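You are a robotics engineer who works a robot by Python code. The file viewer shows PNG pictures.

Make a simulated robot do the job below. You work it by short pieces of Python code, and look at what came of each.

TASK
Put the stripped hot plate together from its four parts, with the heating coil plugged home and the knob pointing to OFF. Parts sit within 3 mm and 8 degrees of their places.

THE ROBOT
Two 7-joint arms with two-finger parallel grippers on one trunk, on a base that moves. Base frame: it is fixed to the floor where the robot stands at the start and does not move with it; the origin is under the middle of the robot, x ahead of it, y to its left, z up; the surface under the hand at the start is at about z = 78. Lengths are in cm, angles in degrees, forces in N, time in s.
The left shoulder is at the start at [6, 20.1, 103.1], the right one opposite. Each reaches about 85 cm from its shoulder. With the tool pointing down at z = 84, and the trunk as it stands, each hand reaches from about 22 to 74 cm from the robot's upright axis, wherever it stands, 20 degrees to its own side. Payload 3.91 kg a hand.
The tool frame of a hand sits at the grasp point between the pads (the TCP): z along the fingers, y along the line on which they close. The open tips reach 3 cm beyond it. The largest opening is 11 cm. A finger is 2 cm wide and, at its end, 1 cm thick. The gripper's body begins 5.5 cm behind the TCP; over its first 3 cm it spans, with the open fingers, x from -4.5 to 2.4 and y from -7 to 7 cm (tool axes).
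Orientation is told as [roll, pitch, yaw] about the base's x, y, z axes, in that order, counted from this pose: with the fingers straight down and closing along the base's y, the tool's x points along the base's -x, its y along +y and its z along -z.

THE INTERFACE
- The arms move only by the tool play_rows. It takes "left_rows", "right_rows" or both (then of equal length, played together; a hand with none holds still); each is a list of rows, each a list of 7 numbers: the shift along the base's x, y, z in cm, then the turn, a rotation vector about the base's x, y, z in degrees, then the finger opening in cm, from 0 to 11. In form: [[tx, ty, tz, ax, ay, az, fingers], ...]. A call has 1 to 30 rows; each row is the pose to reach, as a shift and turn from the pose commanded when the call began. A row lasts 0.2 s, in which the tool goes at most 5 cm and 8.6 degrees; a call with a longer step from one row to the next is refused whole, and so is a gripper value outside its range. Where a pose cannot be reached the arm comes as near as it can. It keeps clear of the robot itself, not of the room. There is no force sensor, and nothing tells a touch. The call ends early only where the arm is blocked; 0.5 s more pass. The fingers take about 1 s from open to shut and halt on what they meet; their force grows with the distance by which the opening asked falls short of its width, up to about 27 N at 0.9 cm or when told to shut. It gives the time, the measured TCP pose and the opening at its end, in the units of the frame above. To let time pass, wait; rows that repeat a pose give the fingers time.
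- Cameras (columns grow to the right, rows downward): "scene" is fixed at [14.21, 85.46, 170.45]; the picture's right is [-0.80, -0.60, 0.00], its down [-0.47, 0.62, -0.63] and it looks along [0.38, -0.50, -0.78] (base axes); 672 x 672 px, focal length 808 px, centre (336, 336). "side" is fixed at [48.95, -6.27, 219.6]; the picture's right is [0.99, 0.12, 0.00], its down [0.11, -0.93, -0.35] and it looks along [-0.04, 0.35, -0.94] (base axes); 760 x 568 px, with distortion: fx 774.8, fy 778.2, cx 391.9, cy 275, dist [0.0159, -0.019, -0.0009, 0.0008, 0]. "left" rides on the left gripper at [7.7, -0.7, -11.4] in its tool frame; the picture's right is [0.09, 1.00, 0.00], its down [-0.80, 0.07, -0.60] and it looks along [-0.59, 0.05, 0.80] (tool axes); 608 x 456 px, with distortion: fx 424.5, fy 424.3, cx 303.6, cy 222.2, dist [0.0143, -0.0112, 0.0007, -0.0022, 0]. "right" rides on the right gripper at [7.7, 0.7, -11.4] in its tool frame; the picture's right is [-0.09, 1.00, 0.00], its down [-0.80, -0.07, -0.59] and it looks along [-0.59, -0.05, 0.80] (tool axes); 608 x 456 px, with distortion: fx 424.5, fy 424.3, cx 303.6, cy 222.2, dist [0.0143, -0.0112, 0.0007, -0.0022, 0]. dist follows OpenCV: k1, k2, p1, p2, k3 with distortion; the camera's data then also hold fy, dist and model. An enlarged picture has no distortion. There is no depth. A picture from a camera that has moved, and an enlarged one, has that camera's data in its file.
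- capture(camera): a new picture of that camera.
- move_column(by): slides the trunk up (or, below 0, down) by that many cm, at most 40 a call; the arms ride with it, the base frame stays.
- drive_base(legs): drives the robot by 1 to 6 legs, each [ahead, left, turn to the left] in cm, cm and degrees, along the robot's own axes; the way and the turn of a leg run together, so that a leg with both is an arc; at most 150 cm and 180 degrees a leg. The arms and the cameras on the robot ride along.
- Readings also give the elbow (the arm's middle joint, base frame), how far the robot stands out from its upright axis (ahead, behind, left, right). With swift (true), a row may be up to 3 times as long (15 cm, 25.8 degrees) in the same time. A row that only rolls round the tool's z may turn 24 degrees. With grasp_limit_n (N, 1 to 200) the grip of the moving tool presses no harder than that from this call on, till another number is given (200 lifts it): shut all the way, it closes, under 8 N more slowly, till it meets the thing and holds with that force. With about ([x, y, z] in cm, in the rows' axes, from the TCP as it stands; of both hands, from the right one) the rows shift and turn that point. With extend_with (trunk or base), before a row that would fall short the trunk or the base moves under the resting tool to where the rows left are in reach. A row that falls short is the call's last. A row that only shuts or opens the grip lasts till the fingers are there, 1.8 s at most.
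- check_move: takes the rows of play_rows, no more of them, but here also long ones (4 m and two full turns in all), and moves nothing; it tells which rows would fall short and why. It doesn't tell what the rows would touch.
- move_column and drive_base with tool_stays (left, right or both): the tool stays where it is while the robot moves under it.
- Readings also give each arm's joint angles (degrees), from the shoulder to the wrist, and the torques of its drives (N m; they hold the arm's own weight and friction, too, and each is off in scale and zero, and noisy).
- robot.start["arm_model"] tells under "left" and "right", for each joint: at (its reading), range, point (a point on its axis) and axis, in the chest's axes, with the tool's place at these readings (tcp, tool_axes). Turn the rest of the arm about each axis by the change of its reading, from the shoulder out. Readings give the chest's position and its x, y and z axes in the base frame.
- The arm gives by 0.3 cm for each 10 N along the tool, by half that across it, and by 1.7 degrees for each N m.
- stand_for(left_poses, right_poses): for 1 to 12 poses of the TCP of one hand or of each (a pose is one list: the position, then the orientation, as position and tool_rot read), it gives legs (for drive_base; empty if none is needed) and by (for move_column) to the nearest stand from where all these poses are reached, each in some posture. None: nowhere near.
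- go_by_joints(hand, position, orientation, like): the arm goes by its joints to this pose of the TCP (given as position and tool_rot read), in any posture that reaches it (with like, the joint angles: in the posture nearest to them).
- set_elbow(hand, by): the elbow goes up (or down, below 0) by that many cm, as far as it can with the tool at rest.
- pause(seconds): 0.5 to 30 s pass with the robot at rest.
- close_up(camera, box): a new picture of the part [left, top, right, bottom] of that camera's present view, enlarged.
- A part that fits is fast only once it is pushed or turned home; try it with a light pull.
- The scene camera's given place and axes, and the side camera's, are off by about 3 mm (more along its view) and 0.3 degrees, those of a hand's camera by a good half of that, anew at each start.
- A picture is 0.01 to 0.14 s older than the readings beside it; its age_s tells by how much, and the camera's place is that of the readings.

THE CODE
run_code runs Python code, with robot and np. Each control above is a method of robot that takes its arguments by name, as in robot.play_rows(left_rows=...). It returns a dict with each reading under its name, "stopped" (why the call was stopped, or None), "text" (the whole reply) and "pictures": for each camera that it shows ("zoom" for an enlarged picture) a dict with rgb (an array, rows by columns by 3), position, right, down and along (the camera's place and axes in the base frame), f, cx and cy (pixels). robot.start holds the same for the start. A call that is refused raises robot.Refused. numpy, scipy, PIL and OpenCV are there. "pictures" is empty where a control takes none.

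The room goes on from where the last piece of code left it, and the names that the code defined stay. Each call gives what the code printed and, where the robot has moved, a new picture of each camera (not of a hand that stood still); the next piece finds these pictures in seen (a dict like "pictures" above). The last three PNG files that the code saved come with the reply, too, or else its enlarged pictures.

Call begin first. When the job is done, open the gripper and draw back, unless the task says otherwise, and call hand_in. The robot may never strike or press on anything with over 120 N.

Request:
begin()

```text
The code runs in /workdir/runs/start0.
t: 0.0
left_position: [38.02, 45.75, 115.31]
left_tool_rot: [-0.1, 0.1, 0.0]
left_finger_gap: 10.97
left_joint angles: [18.9, 6.3, -3.3, 72.7, -18.2, 93.0, -24.4]
left_joint torques: [-2.42, -10.08, 2.39, -5.65, 0.02, 0.05, 0.04]
left_elbow: [9.36, 32.66, 134.3]
right_position: [37.55, 2.88, 114.65]
right_tool_rot: [0.0, 0.0, -0.1]
right_finger_gap: 11.0
right_joint angles: [92.6, -48.3, 100.9, 78.2, 27.6, 94.4, 12.7]
right_joint torques: [-2.58, 8.97, -3.06, -5.61, -0.2, 0.0, 0.0]
right_elbow: [6.79, -4.15, 133.25]
trunk travel left (down, up): [-47.5, 11.5]
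robot x, y, heading: [-0.05, -0.02, 0.1]
stands out: [43.0, 28.7, 52.8, 28.7]
chest position: [-0.0, 0.13, 103.08]
chest axes: [[1.0, 0.0, -0.0012], [0.0, 1.0, -0.0013], [0.0012, 0.0013, 1.0]]
at 0 s; pictures: scene, right, left, side
```

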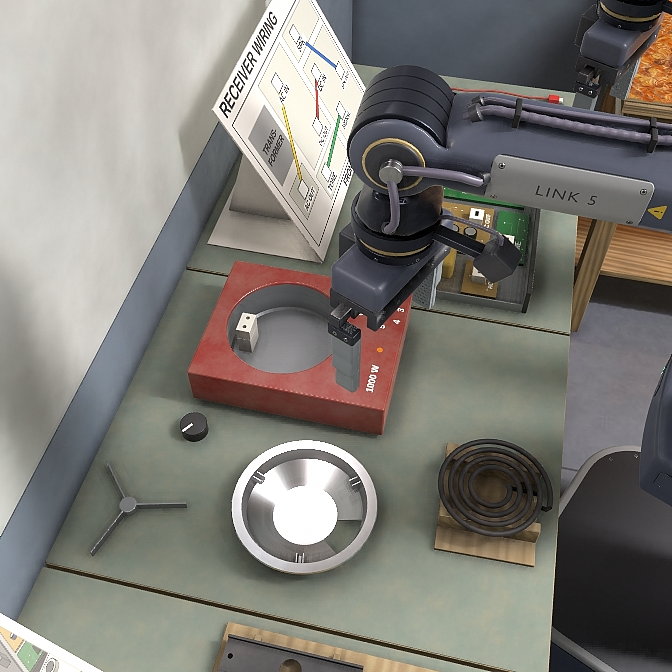

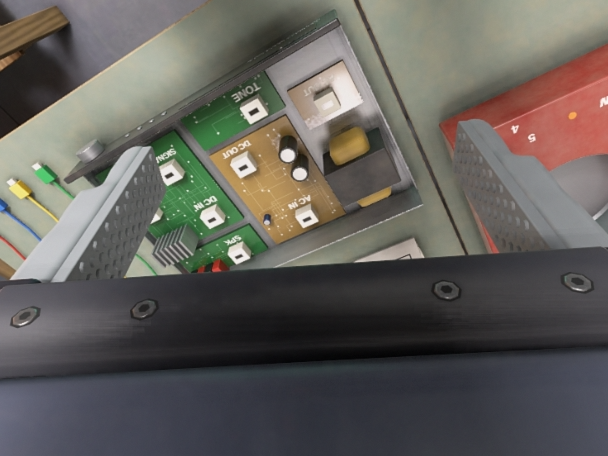

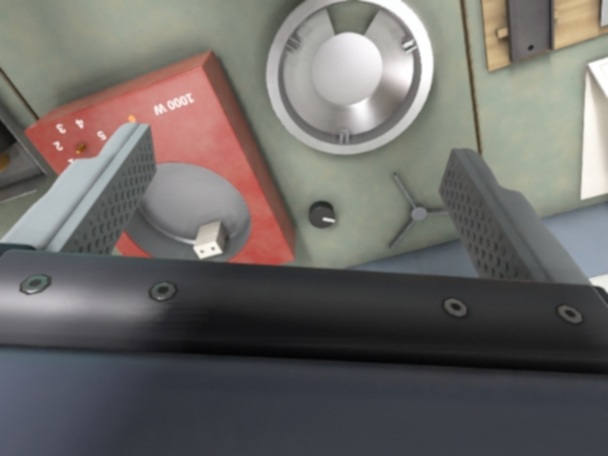

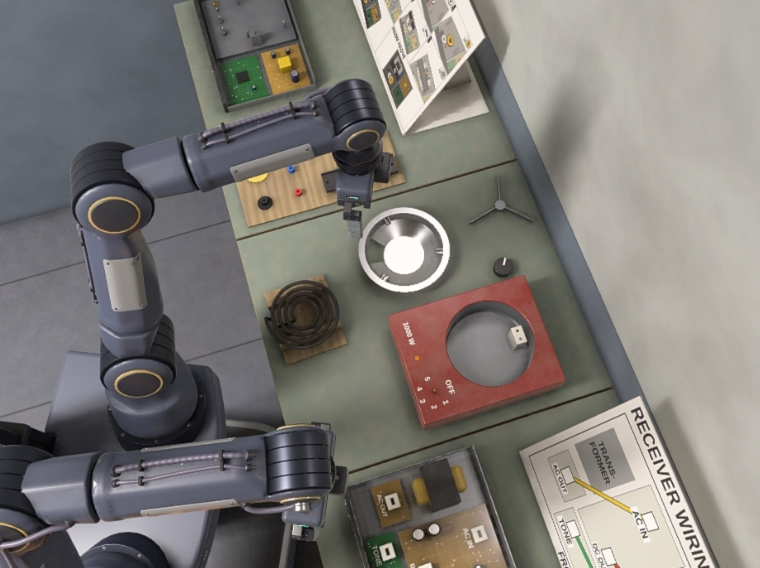

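```python
import json
print(robot.start.keys())
for k,v in robot.start['pictures'].items():
    print(k,{kk:vv for kk,vv in v.items() if kk!='rgb'})
print(robot.start['arm_model'])
r=robot.close_up(camera='side',box=[380,265,580,435])
r=robot.close_up(camera='side',box=[340,160,560,310])
r=robot.close_up(camera='side',box=[250,260,360,375])
```

```text
dict_keys(['stopped', 'text', 't', 'left_position', 'left_tool_rot', 'left_finger_gap', 'left_joint angles', 'left_joint torques', 'left_elbow', 'right_position', 'right_tool_rot', 'right_finger_gap', 'right_joint angles', 'right_joint torques', 'right_elbow', 'trunk travel left (down, up)', 'robot x, y, heading', 'stands out', 'chest position', 'chest axes', 'pictures', 'arm_model'])
scene {'position': array([ 14.21,  85.46, 170.45]), 'right': array([-0.7975, -0.6033,  0.    ]), 'down': array([-0.4699,  0.6212, -0.6271]), 'along': array([ 0.3783, -0.5002, -0.7789]), 'f': 807.6, 'cx': 336.0, 'cy': 336.0, 'age_s': 0.09}
right {'position': array([ 30.04,   3.63, 126.07]), 'right': array([8.760e-02, 9.961e-01, 3.000e-04]), 'down': array([ 0.8009, -0.0707,  0.5946]), 'along': array([ 0.5924, -0.0519, -0.8041]), 'f': 424.5, 'cx': 303.6, 'cy': 222.2, 'fy': 424.3, 'dist': array([ 0.0143, -0.0112,  0.0007, -0.0022,  0.    ]), 'model': 'radial', 'age_s': 0.021}
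left {'position': array([ 30.39,  45.26, 126.65]), 'right': array([-8.89e-02,  9.96e-01,  4.00e-04]), 'down': array([0.8011, 0.0713, 0.5943]), 'along': array([ 0.5918,  0.0532, -0.8043]), 'f': 424.5, 'cx': 303.6, 'cy': 222.2, 'fy': 424.3, 'dist': array([ 0.0143, -0.0112,  0.0007, -0.0022,  0.    ]), 'model': 'radial', 'age_s': 0.017}
side {'position': array([ 48.95,  -6.27, 219.6 ]), 'right': array([0.9933, 0.1155, 0.    ]), 'down': array([ 0.108 , -0.9293, -0.3532]), 'along': array([-0.0408,  0.3508, -0.9356]), 'f': 774.8, 'cx': 391.9, 'cy': 275.0, 'fy': 778.2, 'dist': array([ 0.0159, -0.019 , -0.0009,  0.0008,  0.    ]), 'model': 'radial', 'age_s': 0.085}
{'left': {'at': [18.88, 6.29, -3.28, 72.69, -18.2, 93.03, -24.37], 'range': [[-129.0, 129.0], [-84.0, 118.0], [-147.0, 147.0], [2.0, 152.0], [-164.0, 164.0], [-115.0, 115.0], [-172.0, 172.0]], 'point': [[5.9, 14.5, -15.07], [5.88, 20.0, 0.06], [6.92, 23.78, 9.41], [9.34, 32.61, 31.23], [18.43, 36.72, 31.78], [37.72, 45.46, 32.94], [37.73, 45.47, 25.94]], 'axis': [[-0.0011, 0.3416, 0.9398], [-0.3233, 0.8892, -0.3236], [-0.1026, -0.3729, -0.9222], [-0.3765, 0.8726, -0.311], [-0.9095, -0.412, -0.055], [-0.4127, 0.9109, 0.001], [-0.0014, -0.0017, 1.0]], 'slides': [False, False, False, False, False, False, False], 'tcp': [37.75, 45.5, 12.44], 'tool_axes': [[-1.0, 0.0, -0.0014], [0.0, 1.0, 0.0017], [0.0014, 0.0017, -1.0]]}, 'right': {'at': [92.59, -48.31, 100.95, 78.17, 27.64, 94.38, 12.73], 'range': [[-129.0, 129.0], [-84.0, 118.0], [-147.0, 147.0], [2.0, 152.0], [-164.0, 164.0], [-115.0, 115.0], [-172.0, 172.0]], 'point': [[5.9, -14.74, -15.11], [5.88, -20.28, 0.0], [6.21, -15.5, 8.94], [6.98, -4.34, 29.79], [16.69, -2.15, 30.58], [37.32, 2.51, 32.25], [37.34, 2.53, 25.25]], 'axis': [[0.0011, 0.3442, -0.9389], [0.999, -0.0424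, -0.0144], [0.0327, 0.4715, 0.8813], [-0.1597, 0.8729, -0.4611], [0.9724, 0.2197, 0.079], [-0.2205, 0.9754, 0.0015], [0.0022, 0.002, -1.0]], 'slides': [False, False, False, False, False, False, False], 'tcp': [37.37, 2.55, 11.75], 'tool_axes': [[-1.0, -0.0001, -0.0022], [-0.0001, 1.0, 0.002], [0.0022, 0.002, -1.0]]}}
at 0 s; pictures: 002_zoom.png, 003_zoom.png, 004_zoom.png
```

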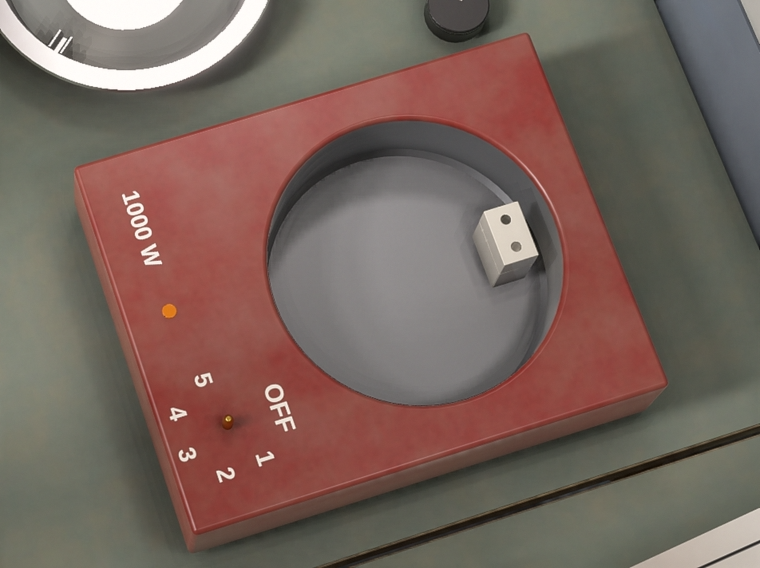

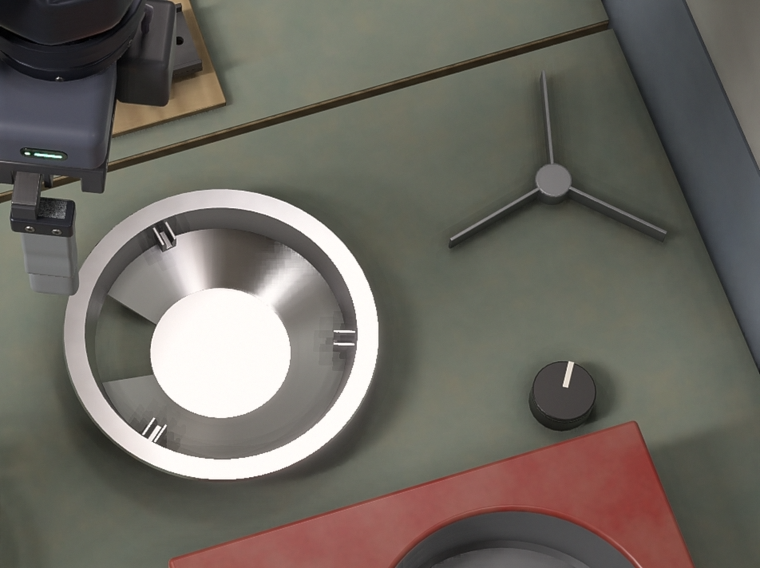

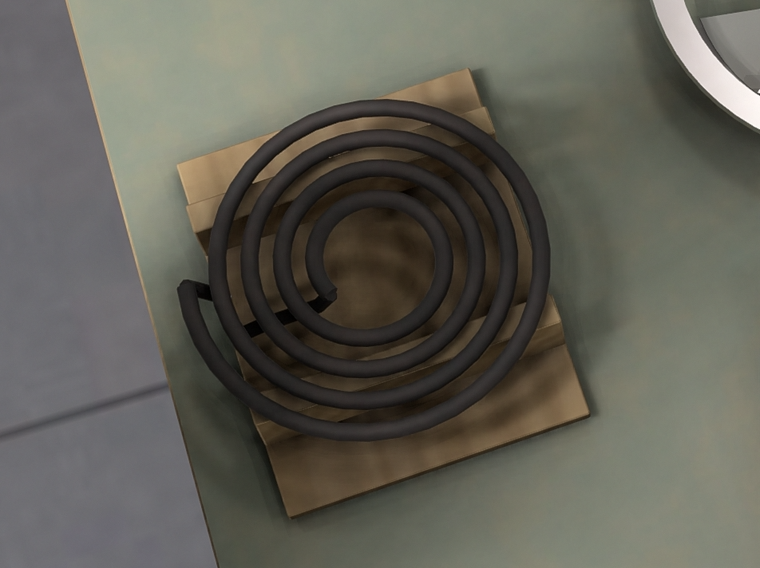

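```python
r=robot.close_up(camera='scene',box=[420,420,570,570])
r=robot.close_up(camera='scene',box=[220,425,390,595])
r=robot.close_up(camera='scene',box=[180,250,420,450])
```

```text
at 0 s; pictures: 005_zoom.png, 006_zoom.png, 007_zoom.png
```

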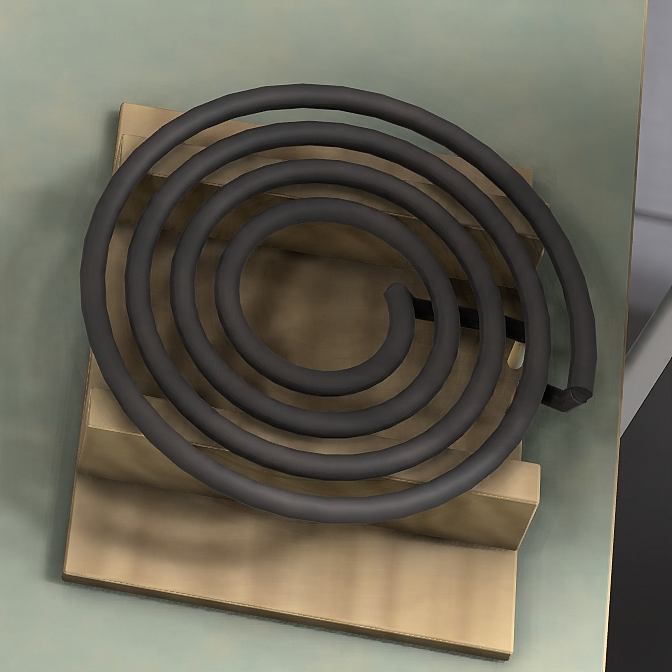

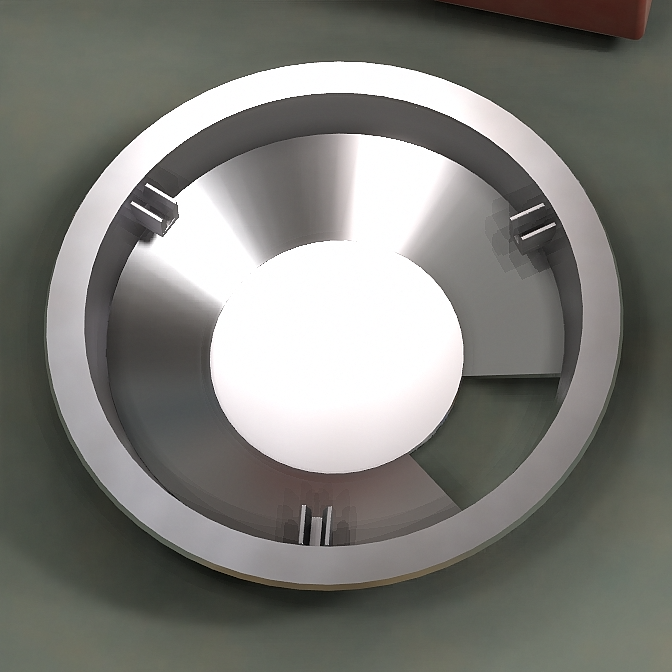

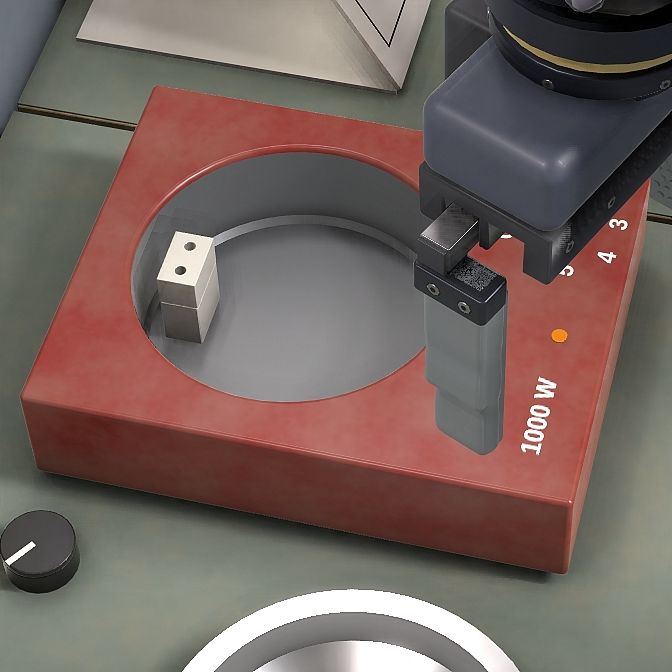

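```python
import cv2, time
from PIL import Image, ImageDraw
from scipy.spatial.transform import Rotation as Rot
from scipy.optimize import least_squares
print({k:v for k,v in r['pictures']['zoom'].items() if k!='rgb'})
def camR(p):
    R=np.array([p['right'],p['down'],p['along']],float)
    U,S,Vt=np.linalg.svd(R); return U@Vt
def camK(p):
    return np.array([[p['f'],0,p['cx']],[0,p.get('fy',p['f']),p['cy']],[0,0,1.]])
def camD(p):
    d=p.get('dist',None)
    return np.zeros(5) if d is None else np.array(d,float)
def ray(p,uv):
    n=cv2.undistortPoints(np.array(uv,float).reshape(-1,1,2),camK(p),camD(p)).reshape(-1,2)
    d=np.c_[n,np.ones(len(n))]@camR(p)
    return d/np.linalg.norm(d,axis=1)[:,None]
def onz(p,uv,z):
    d=ray(p,uv); o=np.array(p['position'],float)
    t=(z-o[2])/d[:,2]
    return (o+d*t[:,None]).squeeze()
def proj(p,X):
    X=np.array(X,float).reshape(-1,3)
    c=(X-np.array(p['position']))@camR(p).T
    uv,_=cv2.projectPoints(c,np.zeros(3),np.zeros(3),camK(p),camD(p))
    return uv.reshape(-1,2).squeeze()
def tri(obs):
    A=np.zeros((3,3));b=np.zeros(3);L=[]
    for p,uv in obs:
        d=ray(p,uv)[0];o=np.array(p['position'],float)
        M=np.eye(3)-np.outer(d,d);A+=M;b+=M@o;L.append((M,o))
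    X=np.linalg.solve(A,b)
    return X,[float(np.linalg.norm(M@(X-o))) for M,o in L]
np.set_printoptions(precision=2,suppress=True,linewidth=160)
def zoom(cam,box):
    return robot.close_up(camera=cam,box=list(box))['pictures']['zoom']
sd_body=zoom('side',[380,265,580,435]); sd_bowl=zoom('side',[340,160,560,310]); sd_coil=zoom('side',[250,260,360,375])
sc_coil=zoom('scene',[420,420,570,570]); sc_bowl=zoom('scene',[220,425,390,595]); sc_body=zoom('scene',[180,250,420,450])
S0=robot.start['pictures']
for n,o in dict(
 hole1=[(sd_body,(505.5,219.5)),(sc_body,(180.5,270))],
 hole2=[(sd_body,(516,246.5)),(sc_body,(190.5,246))],
 lamp=[(sd_body,(169,311)),(sc_body,(559,336))],
 c1=[(sd_body,(76,169)),(sc_body,(573,503))],
 c2=[(sd_body,(527,34)),(sc_body,(22,397))],
 c3=[(sd_body,(667,383)),(sc_body,(155,86))],
 knob=[(sd_bowl,(564,391)),(sc_body,(37,543))],
 spider=[(sd_bowl,(553,179)),(S0['scene'],(127,504))],
 bowlbot=[(sd_bowl,(220,352)),(sc_bowl,(337,356))],
 bowlrim=[(sd_bowl,(221,333)),(sc_bowl,(334,322))],
 coilin=[(sd_coil,(327,293)),(sc_coil,(398,295))],
 coilout=[(sd_coil,(187,289)),(sc_coil,(580,393))],
 stand1=[(sd_coil,(469,69)),(sc_coil,(63,575))],
 stand2=[(sd_coil,(178,165)),(sc_coil,(512,654))],
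 ).items():
    print(n,*tri(o))
```

```text
{'position': array([ 14.21,  85.46, 170.45]), 'right': array([-0.7975, -0.6033,  0.    ]), 'down': array([-0.4699,  0.6212, -0.6271]), 'along': array([ 0.3783, -0.5002, -0.7789]), 'f': 2261.3, 'cx': 436.8, 'cy': 296.8, 'age_s': 0.09}
hole1 [67.01 36.43 84.38] [0.11087642452029735, 0.11087642452028143]
hole2 [67.65 34.97 84.38] [0.09528452539038693, 0.09528452539039069]
lamp [49.45 29.05 85.15] [0.09558203087165791, 0.09558203087166799]
c1 [43.56 36.37 84.94] [0.04448155996523363, 0.04448155996523253]
c2 [67.49 47.06 84.96] [0.10867976892968034, 0.10867976892963756]
c3 [75.88 28.23 85.11] [0.10624907216714671, 0.10624907216715064]
knob [64.16 50.54 79.81] [0.1387431362106733, 0.13874313621068401]
spider [62.77 63.86 79.39] [0.20614596355169282, 0.20614596355170126]
bowlbot [44.7  51.3  78.19] [0.12061942387241716, 0.12061942387240912]
bowlrim [44.68 51.4  80.72] [0.08787833480494905, 0.08787833480495502]
coilin [26.03 34.58 81.9 ] [0.09629556343781262, 0.09629556343780393]
coilout [20.73 34.16 81.77] [0.05469409255043855, 0.0546940925504258]
stand1 [29.52 45.39 78.33] [0.11116007725119269, 0.11116007725120088]
stand2 [18.83 40.1  78.37] [0.06904442678473506, 0.06904442678472981]
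at 0 s; pictures: 011_zoom.png, 012_zoom.png, 013_zoom.png
```

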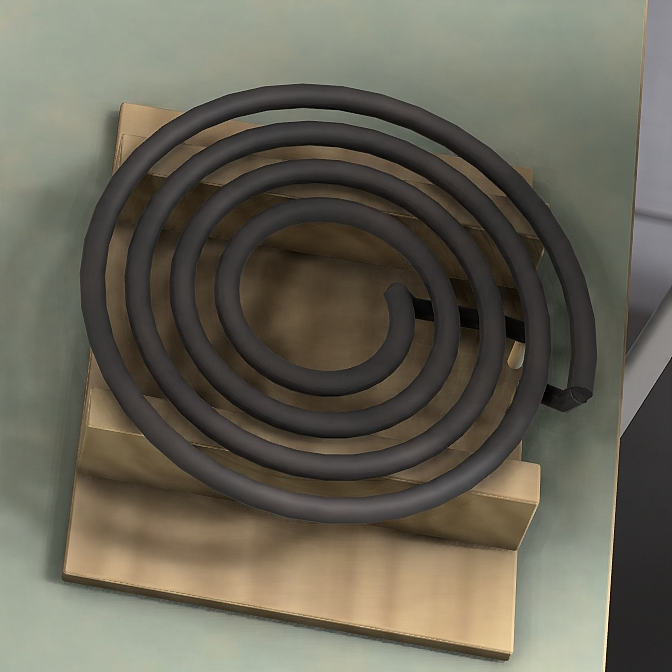

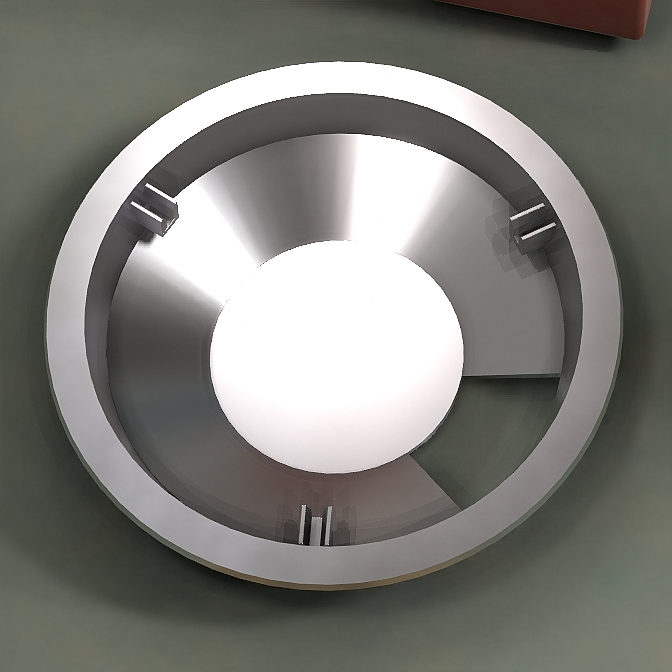

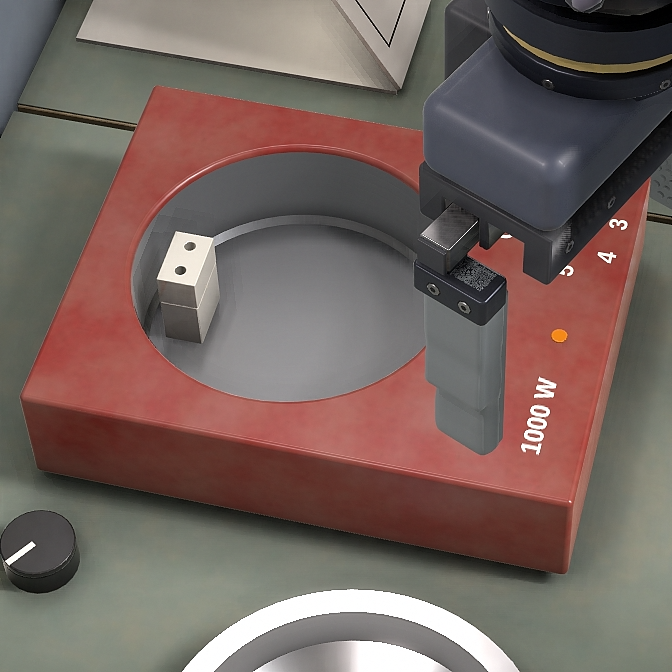

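```python
print('edge',onz(S0['side'],[(236,238),(283,425),(175,5)],77.8), onz(S0['scene'],[(569,335),(552,600)],77.8))
print('back',onz(S0['side'],[(515,160),(611,388)],77.8))
for name,p in dict(spider=[62.8,63.9,81.5],knob=[64.2,50.5,81.5],well=[62.5,33.6,88],bowl=[44.7,51.4,83],coil=[27.8,35.5,84]).items():
    print(name,robot.stand_for(left_poses=[p+[0,0,24]])['text'])
print(robot.stand_for(left_poses=[[62.8,63.9,81.5,0,0,24],[64.2,50.5,81.5,0,0,24],[62.5,33.6,88,0,0,24],[62.5,33.6,98,0,0,24],[27.8,35.5,84,0,0,24]]))
z1=zoom('scene',[500,330,672,672]); z2=zoom('side',[0,300,360,568])
```

```text
edge [[ 11.02  51.1   77.8 ]
 [ 26.4   15.69  77.8 ]
 [-13.06 105.3   77.8 ]] [[31.93  5.09 77.8 ]
 [15.28 42.29 77.8 ]]
back [[65.14 74.99 77.8 ]
 [85.63 29.45 77.8 ]]
spider legs: [[15.0, 15.0, 0.0]]
by: 10.0
knob legs: [[15.0, 7.5, 0.0]]
by: 10.0
well legs: [[7.5, 0.0, 0.0]]
by: 10.0
bowl legs: []
by: 0.0
coil legs: []
by: 0.0
{'stopped': None, 'text': 'legs: [[37.5, 0.0, 0.0]]\nby: 10.0', 'legs': [[37.5, 0.0, 0.0]], 'by': 10.0, 'pictures': {}}
at 0 s; pictures: scene, side, 020_zoom.png, 021_zoom.png
```

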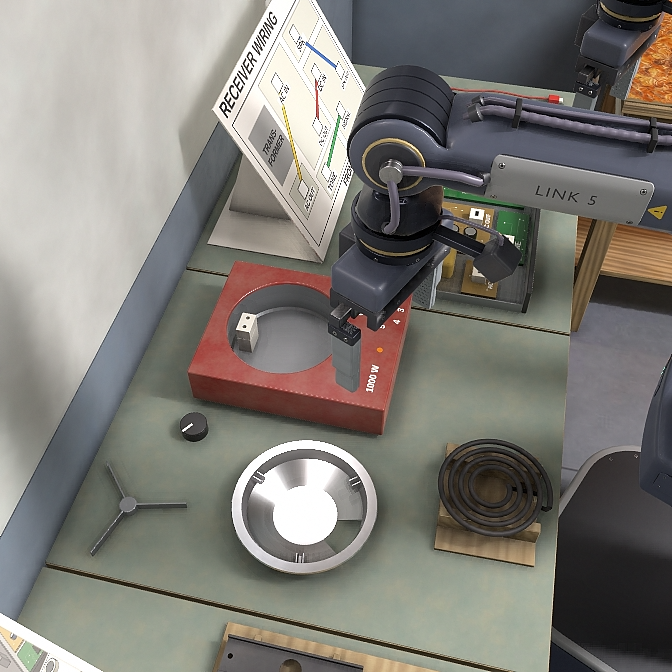

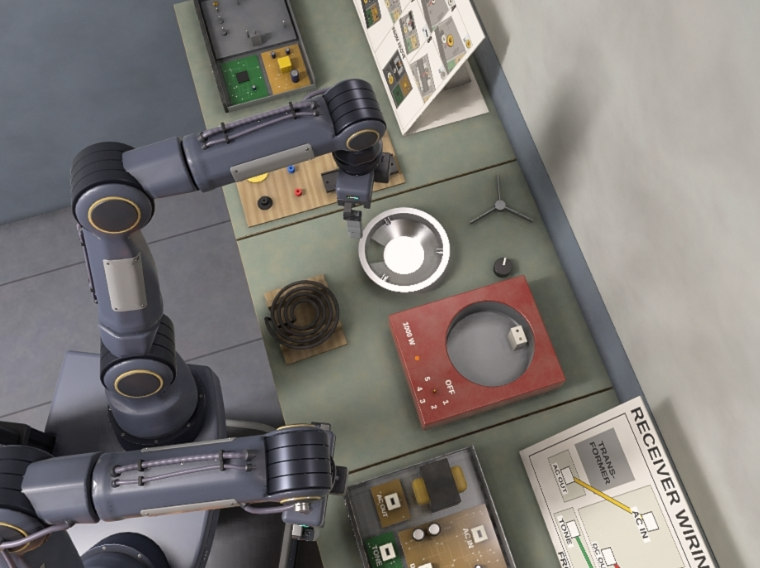

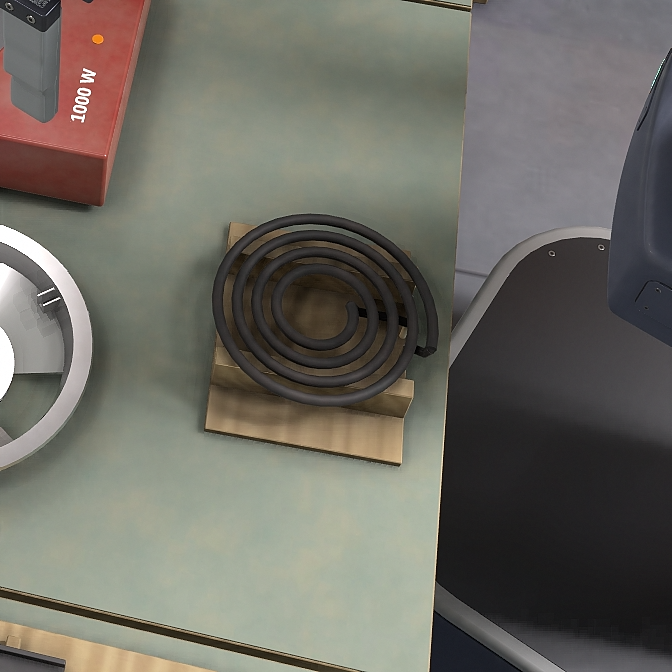

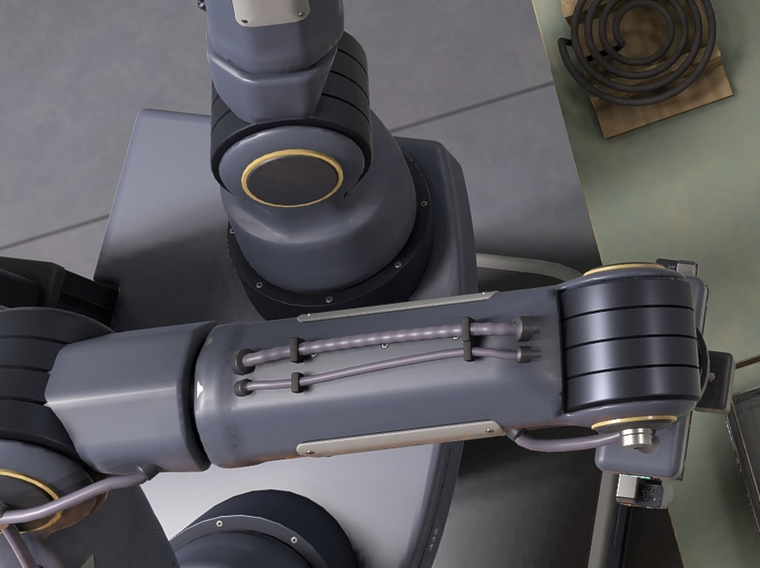

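```python
R0=np.diag([-1.,1,-1])
def Rof(rpy): return Rot.from_euler('xyz',rpy,degrees=True).as_matrix()@R0
def rpyof(R): return Rot.from_matrix(R@R0).as_euler('xyz',degrees=True)
def Rz(a): return Rot.from_euler('z',a,degrees=True).as_matrix()
ST=dict(robot.start); GAP={'left':11.,'right':11.}
def upd(r):
    for k,v in r.items():
        if k!='pictures': ST[k]=v
    if r.get('stopped'): print('STOPPED:',r['stopped'])
    return r
def pose(h): return np.array(ST[h+'_position'],float),Rof(ST[h+'_tool_rot'])
def show(h='left'):
    print('t',ST['t'],h,ST[h+'_position'],ST[h+'_tool_rot'],'gap',ST[h+'_finger_gap'],'q',ST[h+'_joint angles'],'elb',ST[h+'_elbow'],'chest',ST['chest position'])
def mkrows(dp,rv,gap,v=3.0,w=7.0,ease=True):
    n=int(max(1,np.ceil(np.linalg.norm(dp)/v),np.ceil(np.linalg.norm(rv)/w)))
    if ease and n>=2:
        # half steps at the two ends
        s=np.r_[0.5,np.ones(n-1),0.5]; s=np.cumsum(s)/s.sum()
    else: s=np.arange(1,n+1)/n
    return [list(map(float,np.r_[dp*k,rv*k,gap])) for k in s]
def rel(h,dp=(0,0,0),rv=(0,0,0),gap=None,v=3.0,w=7.0,hold=0,**kw):
    if gap is not None: GAP[h]=gap
    dp=np.array(dp,float);rv=np.array(rv,float)
    n=max(np.linalg.norm(dp)/v,np.linalg.norm(rv)/w)
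    parts=int(max(1,np.ceil((n+hold)/27)))
    for i in range(parts):
        rows=mkrows(dp/parts,rv/parts,GAP[h],v,w)
        if i==parts-1: rows+= [rows[-1]]*hold
        r=upd(robot.play_rows(**{h+'_rows':rows},**kw))
        if r.get('stopped'): break
    return r
def delta(h,p,R):
    p0,Rc=pose(h)
    if R is None: R=Rc
    R=np.array(R,float)
    if R.shape==(3,): R=Rof(R)
    return np.array(p,float)-p0,Rot.from_matrix(R@Rc.T).as_rotvec(degrees=True)
def go(h,p,R=None,gap=None,**kw):
    dp,rv=delta(h,p,R)
    r=rel(h,dp,rv,gap,**kw)
    e=np.linalg.norm(pose(h)[0]-p)
    if e>0.4: print('off by',e,r['text'][:400])
    return r
def chk(h,*poses):
    rows=[]
    for p,R in poses:
        dp,rv=delta(h,p,R); rows.append(list(map(float,np.r_[dp,rv,GAP[h]])))
    return robot.check_move(**{h+'_rows':rows})['text']
def cap(c): return robot.capture(camera=c)['pictures'][c]
def save(p,name,scale=1):
    a=p['rgb'] if isinstance(p,dict) else p
    im=Image.fromarray(np.array(a,np.uint8))
    if scale!=1: im=im.resize((int(im.width*scale),int(im.height*scale)),Image.LANCZOS)
    im.save(name)
print(chk('left',([34,40,100],[0,0,24])))
print(chk('right',([37.55,2.88,114.65],[0,50,0])))
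print(tri([(z1,(610,308)),(z2,(445,145))]))
for z in (75,80,85,90): print(z,onz(z2,[(445,145),(476,250),(462,430),(140,110)],z))
```

```text
every row is in reach
right hand would fall short: row 1 (row 1: joint 3, 6 at its end (1 is at the shoulder); short by 0.2 cm and 21.0 degrees; the last pose is in reach with the trunk moved by 10.0 cm; with extend_with the robot looks for a place from which the rows are in reach)
(array([12.66, 24.09, 80.89]), [0.5745623865766182, 0.5745623865766076])
75 [[ 10.53  25.25  75.  ]
 [ 15.12  16.24  75.  ]
 [ 16.85   1.05  75.  ]
 [-17.69  25.25  75.  ]]
80 [[ 11.86  24.16  80.  ]
 [ 16.29  15.46  80.  ]
 [ 17.96   0.79  80.  ]
 [-15.38  24.16  80.  ]]
85 [[ 13.18  23.07  85.  ]
 [ 17.46  14.68  85.  ]
 [ 19.07   0.54  85.  ]
 [-13.08  23.07  85.  ]]
90 [[ 14.51  21.98  90.  ]
 [ 18.63  13.9   90.  ]
 [ 20.18   0.29  90.  ]
 [-10.78  21.98  90.  ]]
at 0 s; pictures: scene, side
```

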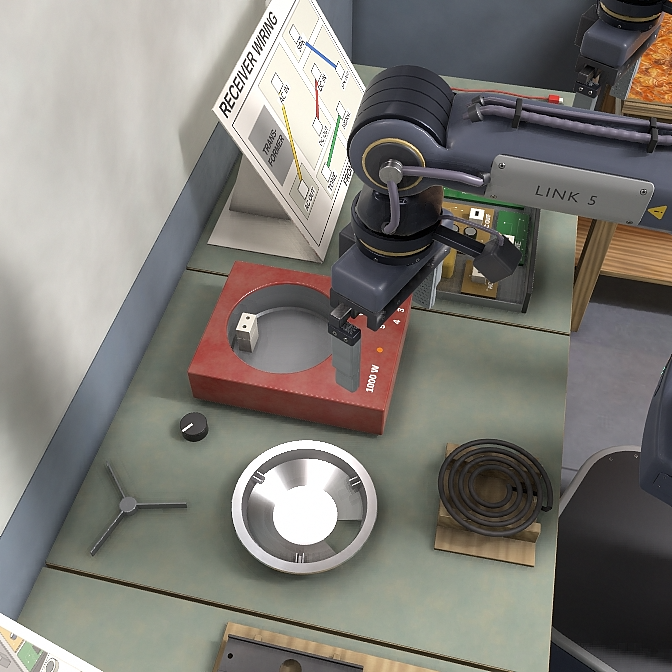

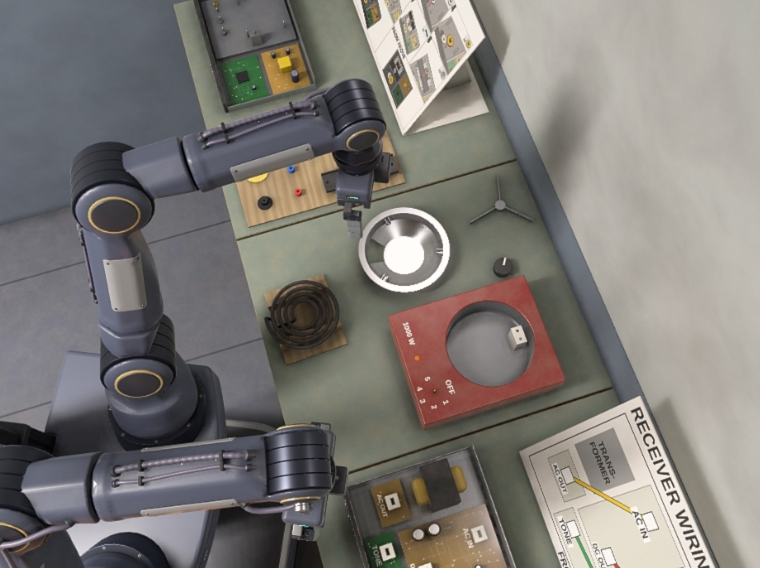

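```python
U=np.array([np.cos(np.radians(24.07)),np.sin(np.radians(24.07)),0]); V=np.array([-U[1],U[0],0]); Z=np.array([0,0,1.])
def uvz(u,v,z): return u*U+v*V+z*Z
def touv(p): p=np.array(p); return np.stack([p@U,p@V,p@Z],-1)
go('left',uvz(59,28.8,98),[0,0,24]); show()
Lb1=cap('left')
```

```text
t 2.8 left [41.99, 50.29, 98.35] [0.0, 0.0, 24.1] gap 10.97 q [25.3, 20.9, -9.9, 81.3, -14.1, 67.1, -5.9] elb [16.95, 35.6, 130.93] chest [0.02, 0.14, 103.08]
at 3 s; pictures: scene, left, side
```

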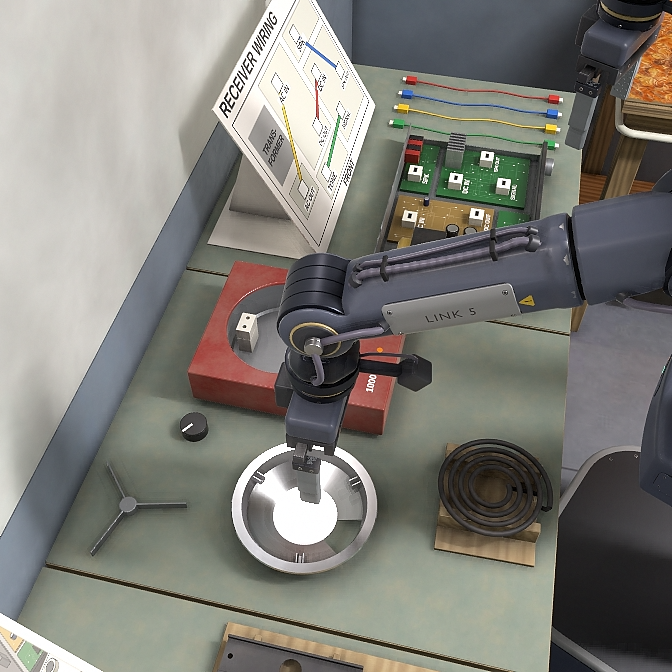

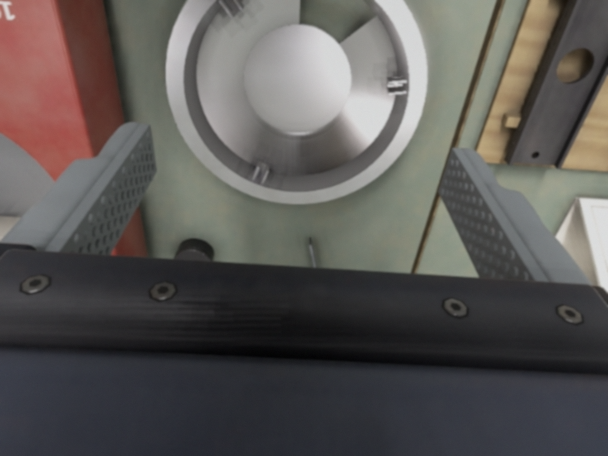

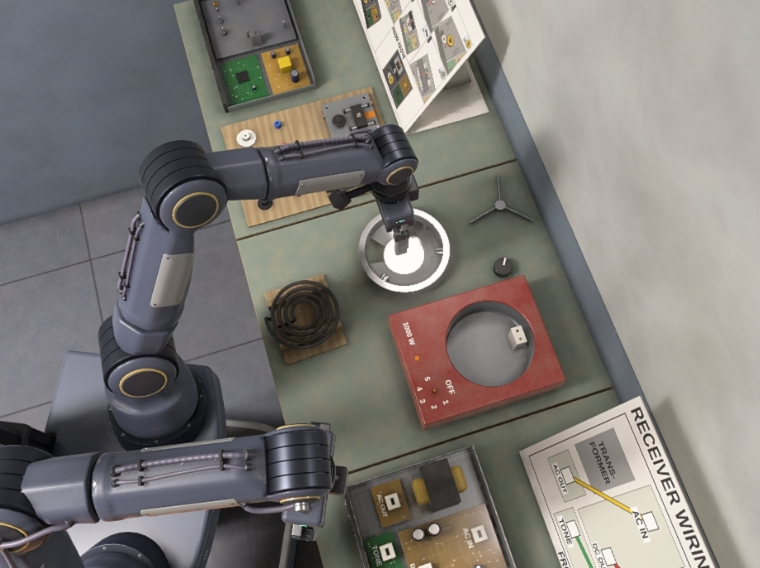

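```python
go('left',uvz(54,28.8,97),[0,0,24]); show()
Lb2=cap('left'); Lb2z=zoom('left',[130,0,470,255]); 
go('left',uvz(54,1,97),[0,0,24]); show()
Ls1=cap('left')
print(onz(sd_body,(228,422),85))
sh=onz(sd_body,(228,422),85); c=proj(Ls1,sh+[0,0,0.5]); print(c)
Ls1z=zoom('left',[c[0]-52,c[1]-39,c[0]+52,c[1]+39])
```

```text
t 3.8 left [37.67, 48.55, 96.96] [0.0, 0.0, 24.0] gap 10.97 q [25.6, 14.6, -10.8, 93.3, -15.4, 61.2, -5.6] elb [13.79, 34.9, 132.44] chest [0.02, 0.14, 103.08]
off by 0.4516313216217142 t: 7.0
left_position: [48.88, 22.8, 96.57]
left_tool_rot: [0.1, 0.0, 24.1]
left_finger_gap: 10.97
left_joint angles: [-4.9, 28.0, -2.2, 92.3, -21.6, 62.5, 37.5]
left_joint torques: [-3.88, -13.15, 2.49, -4.52, 0.0, -0.01, -0.01]
left_elbow: [21.66, 29.07, 131.65]
right_position: [37.53, 2.89, 114.64]
right_tool_rot: [-0.1, 0.1, -0.1]
right_finger_gap: 11.0
right_joint angles: [92.5, -48.4, 101.0, 
t 7.0 left [48.88, 22.8, 96.57] [0.1, 0.0, 24.1] gap 10.97 q [-4.9, 28.0, -2.2, 92.3, -21.6, 62.5, 37.5] elb [21.66, 29.07, 131.65] chest [0.04, 0.08, 103.08]
[53.05 23.46 85.  ]
[280.17 157.65]
at 7 s; pictures: scene, left, side, 031_zoom.png, 034_zoom.png
```

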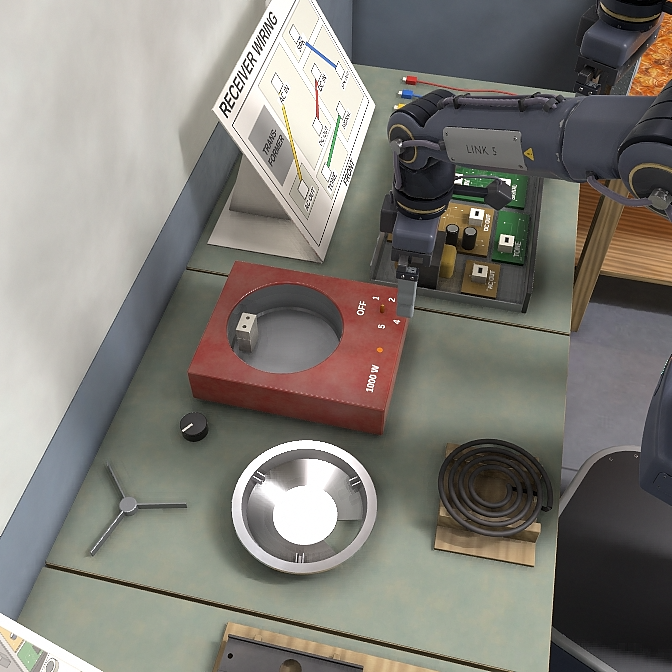

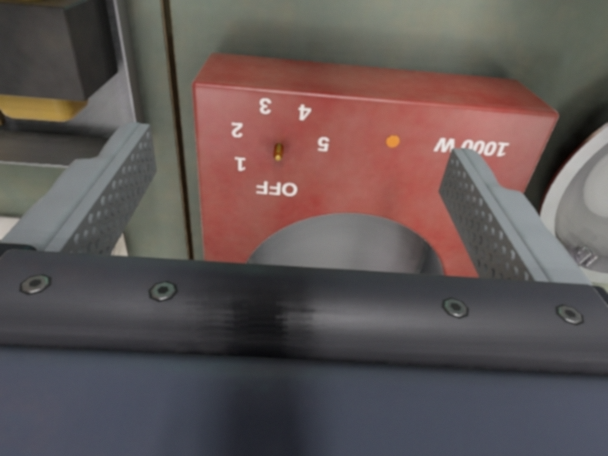

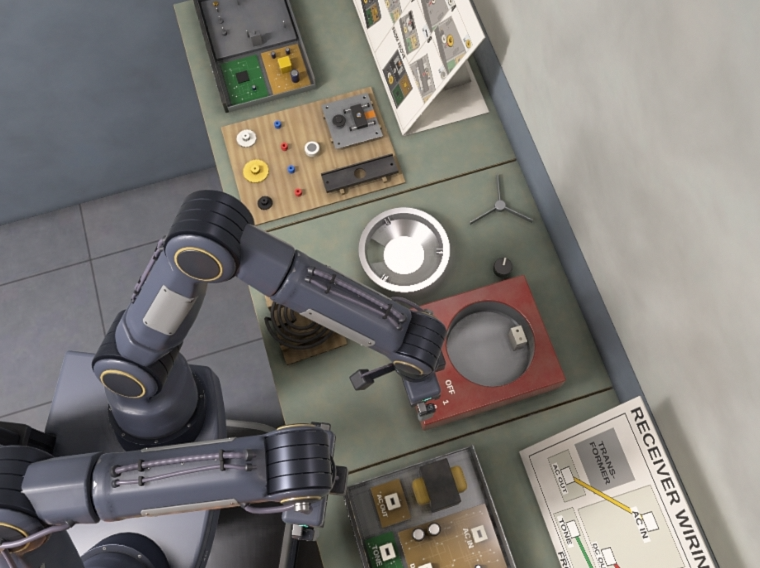

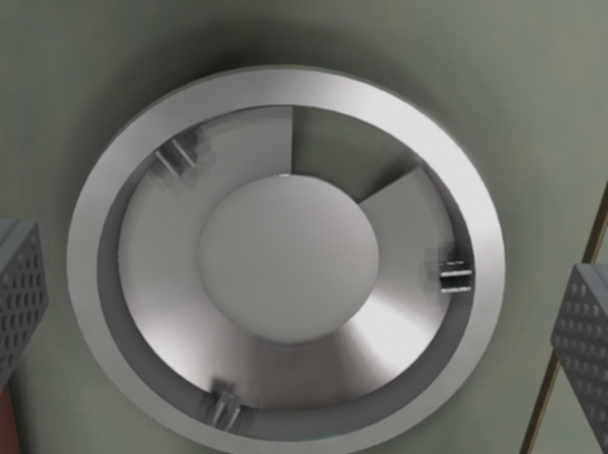

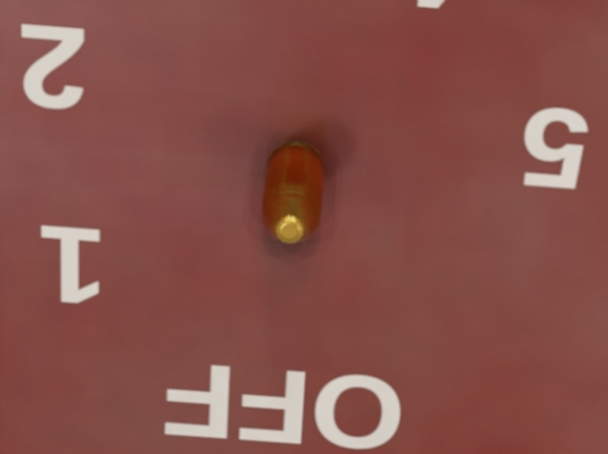

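```python
sc_body2=zoom('scene',[180,230,420,470])
sc_bowl2=zoom('scene',[220,425,390,595])
sc_shaft=zoom('scene',[325,255,437,367])
sc_spider=zoom('scene',[80,450,192,562])
sc_sock=zoom('scene',[190,275,302,387])
sc_knob=zoom('scene',[138,371,250,483])
save(sc_shaft,'a.png');save(sc_spider,'b.png');save(sc_sock,'c.png')
```

```text
at 7 s; pictures: a.png, b.png, c.png
```

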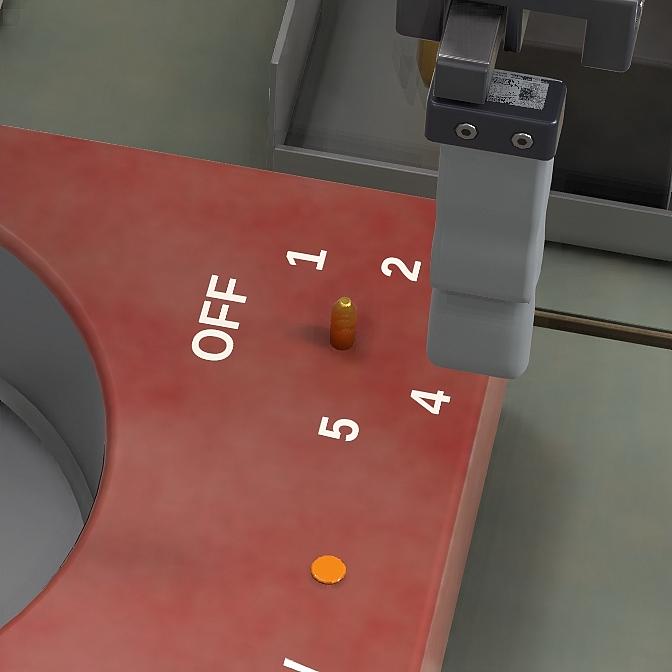

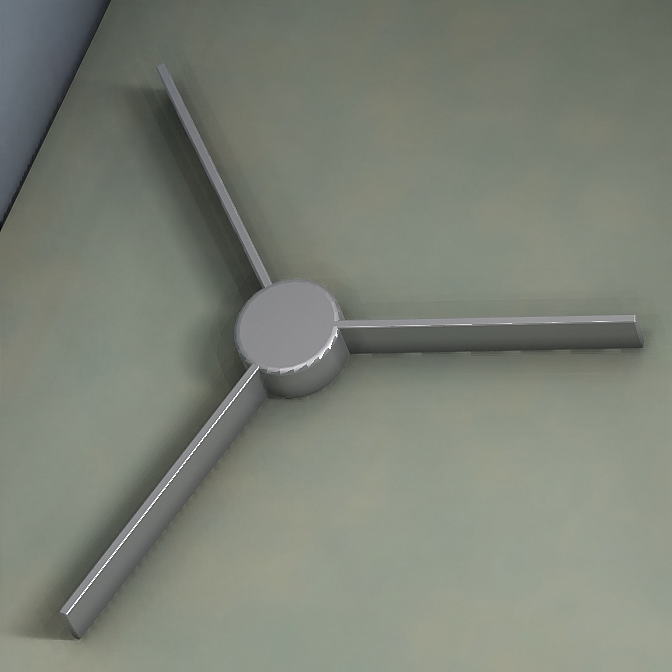

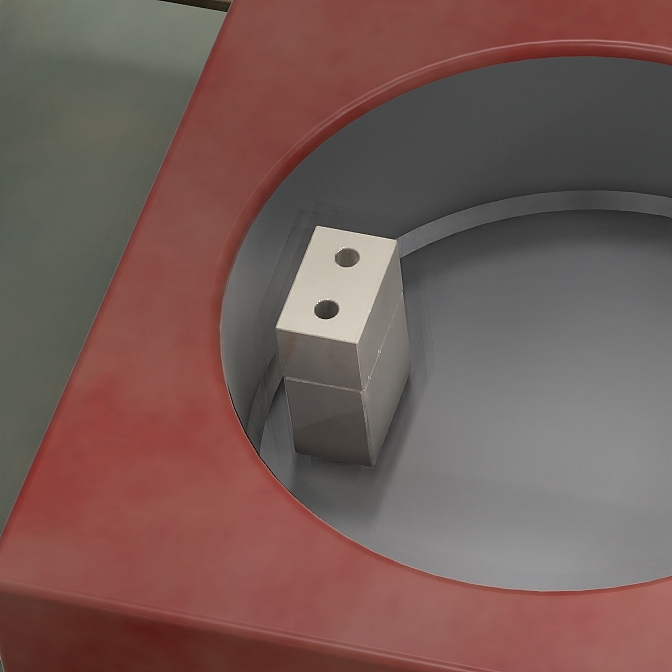

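```python
go('left',uvz(42,21,100),[0,0,24]); show()
Lc1=cap('left')
print(chk('left',([10,50,100],[0,0,24]),([-5,55,90],[0,-30,24]),([-8,55,72],[0,-45,10])))
sd_body2=zoom('side',[380,265,580,435])
sd_shaft=zoom('side',[375,345,502,440])
sd_spider=zoom('side',[440,155,567,250])
sd_sock=zoom('side',[450,290,577,385])
sd_knob=zoom('side',[440,220,567,315])
save(sd_shaft,'a.png');save(sd_spider,'b.png');save(sd_sock,'c.png')
```

```text
off by 0.4834819818462616 t: 9.4
left_position: [29.38, 36.57, 100.02]
left_tool_rot: [0.0, -0.1, 24.1]
left_finger_gap: 10.97
left_joint angles: [8.7, -6.6, -11.9, 118.2, -22.7, 62.8, 13.0]
left_joint torques: [-1.27, -4.65, 2.73, -5.04, -0.05, 0.18, 0.07]
left_elbow: [2.04, 30.95, 134.75]
right_position: [37.53, 2.92, 114.64]
right_tool_rot: [-0.1, 0.1, -0.1]
right_finger_gap: 11.0
right_joint angles: [92.7, -48.4, 101.0
t 9.4 left [29.38, 36.57, 100.02] [0.0, -0.1, 24.1] gap 10.97 q [8.7, -6.6, -11.9, 118.2, -22.7, 62.8, 13.0] elb [2.04, 30.95, 134.75] chest [-0.02, 0.11, 103.08]
every row is in reach
at 9 s; pictures: scene, left, side, a.png, b.png, c.png
```

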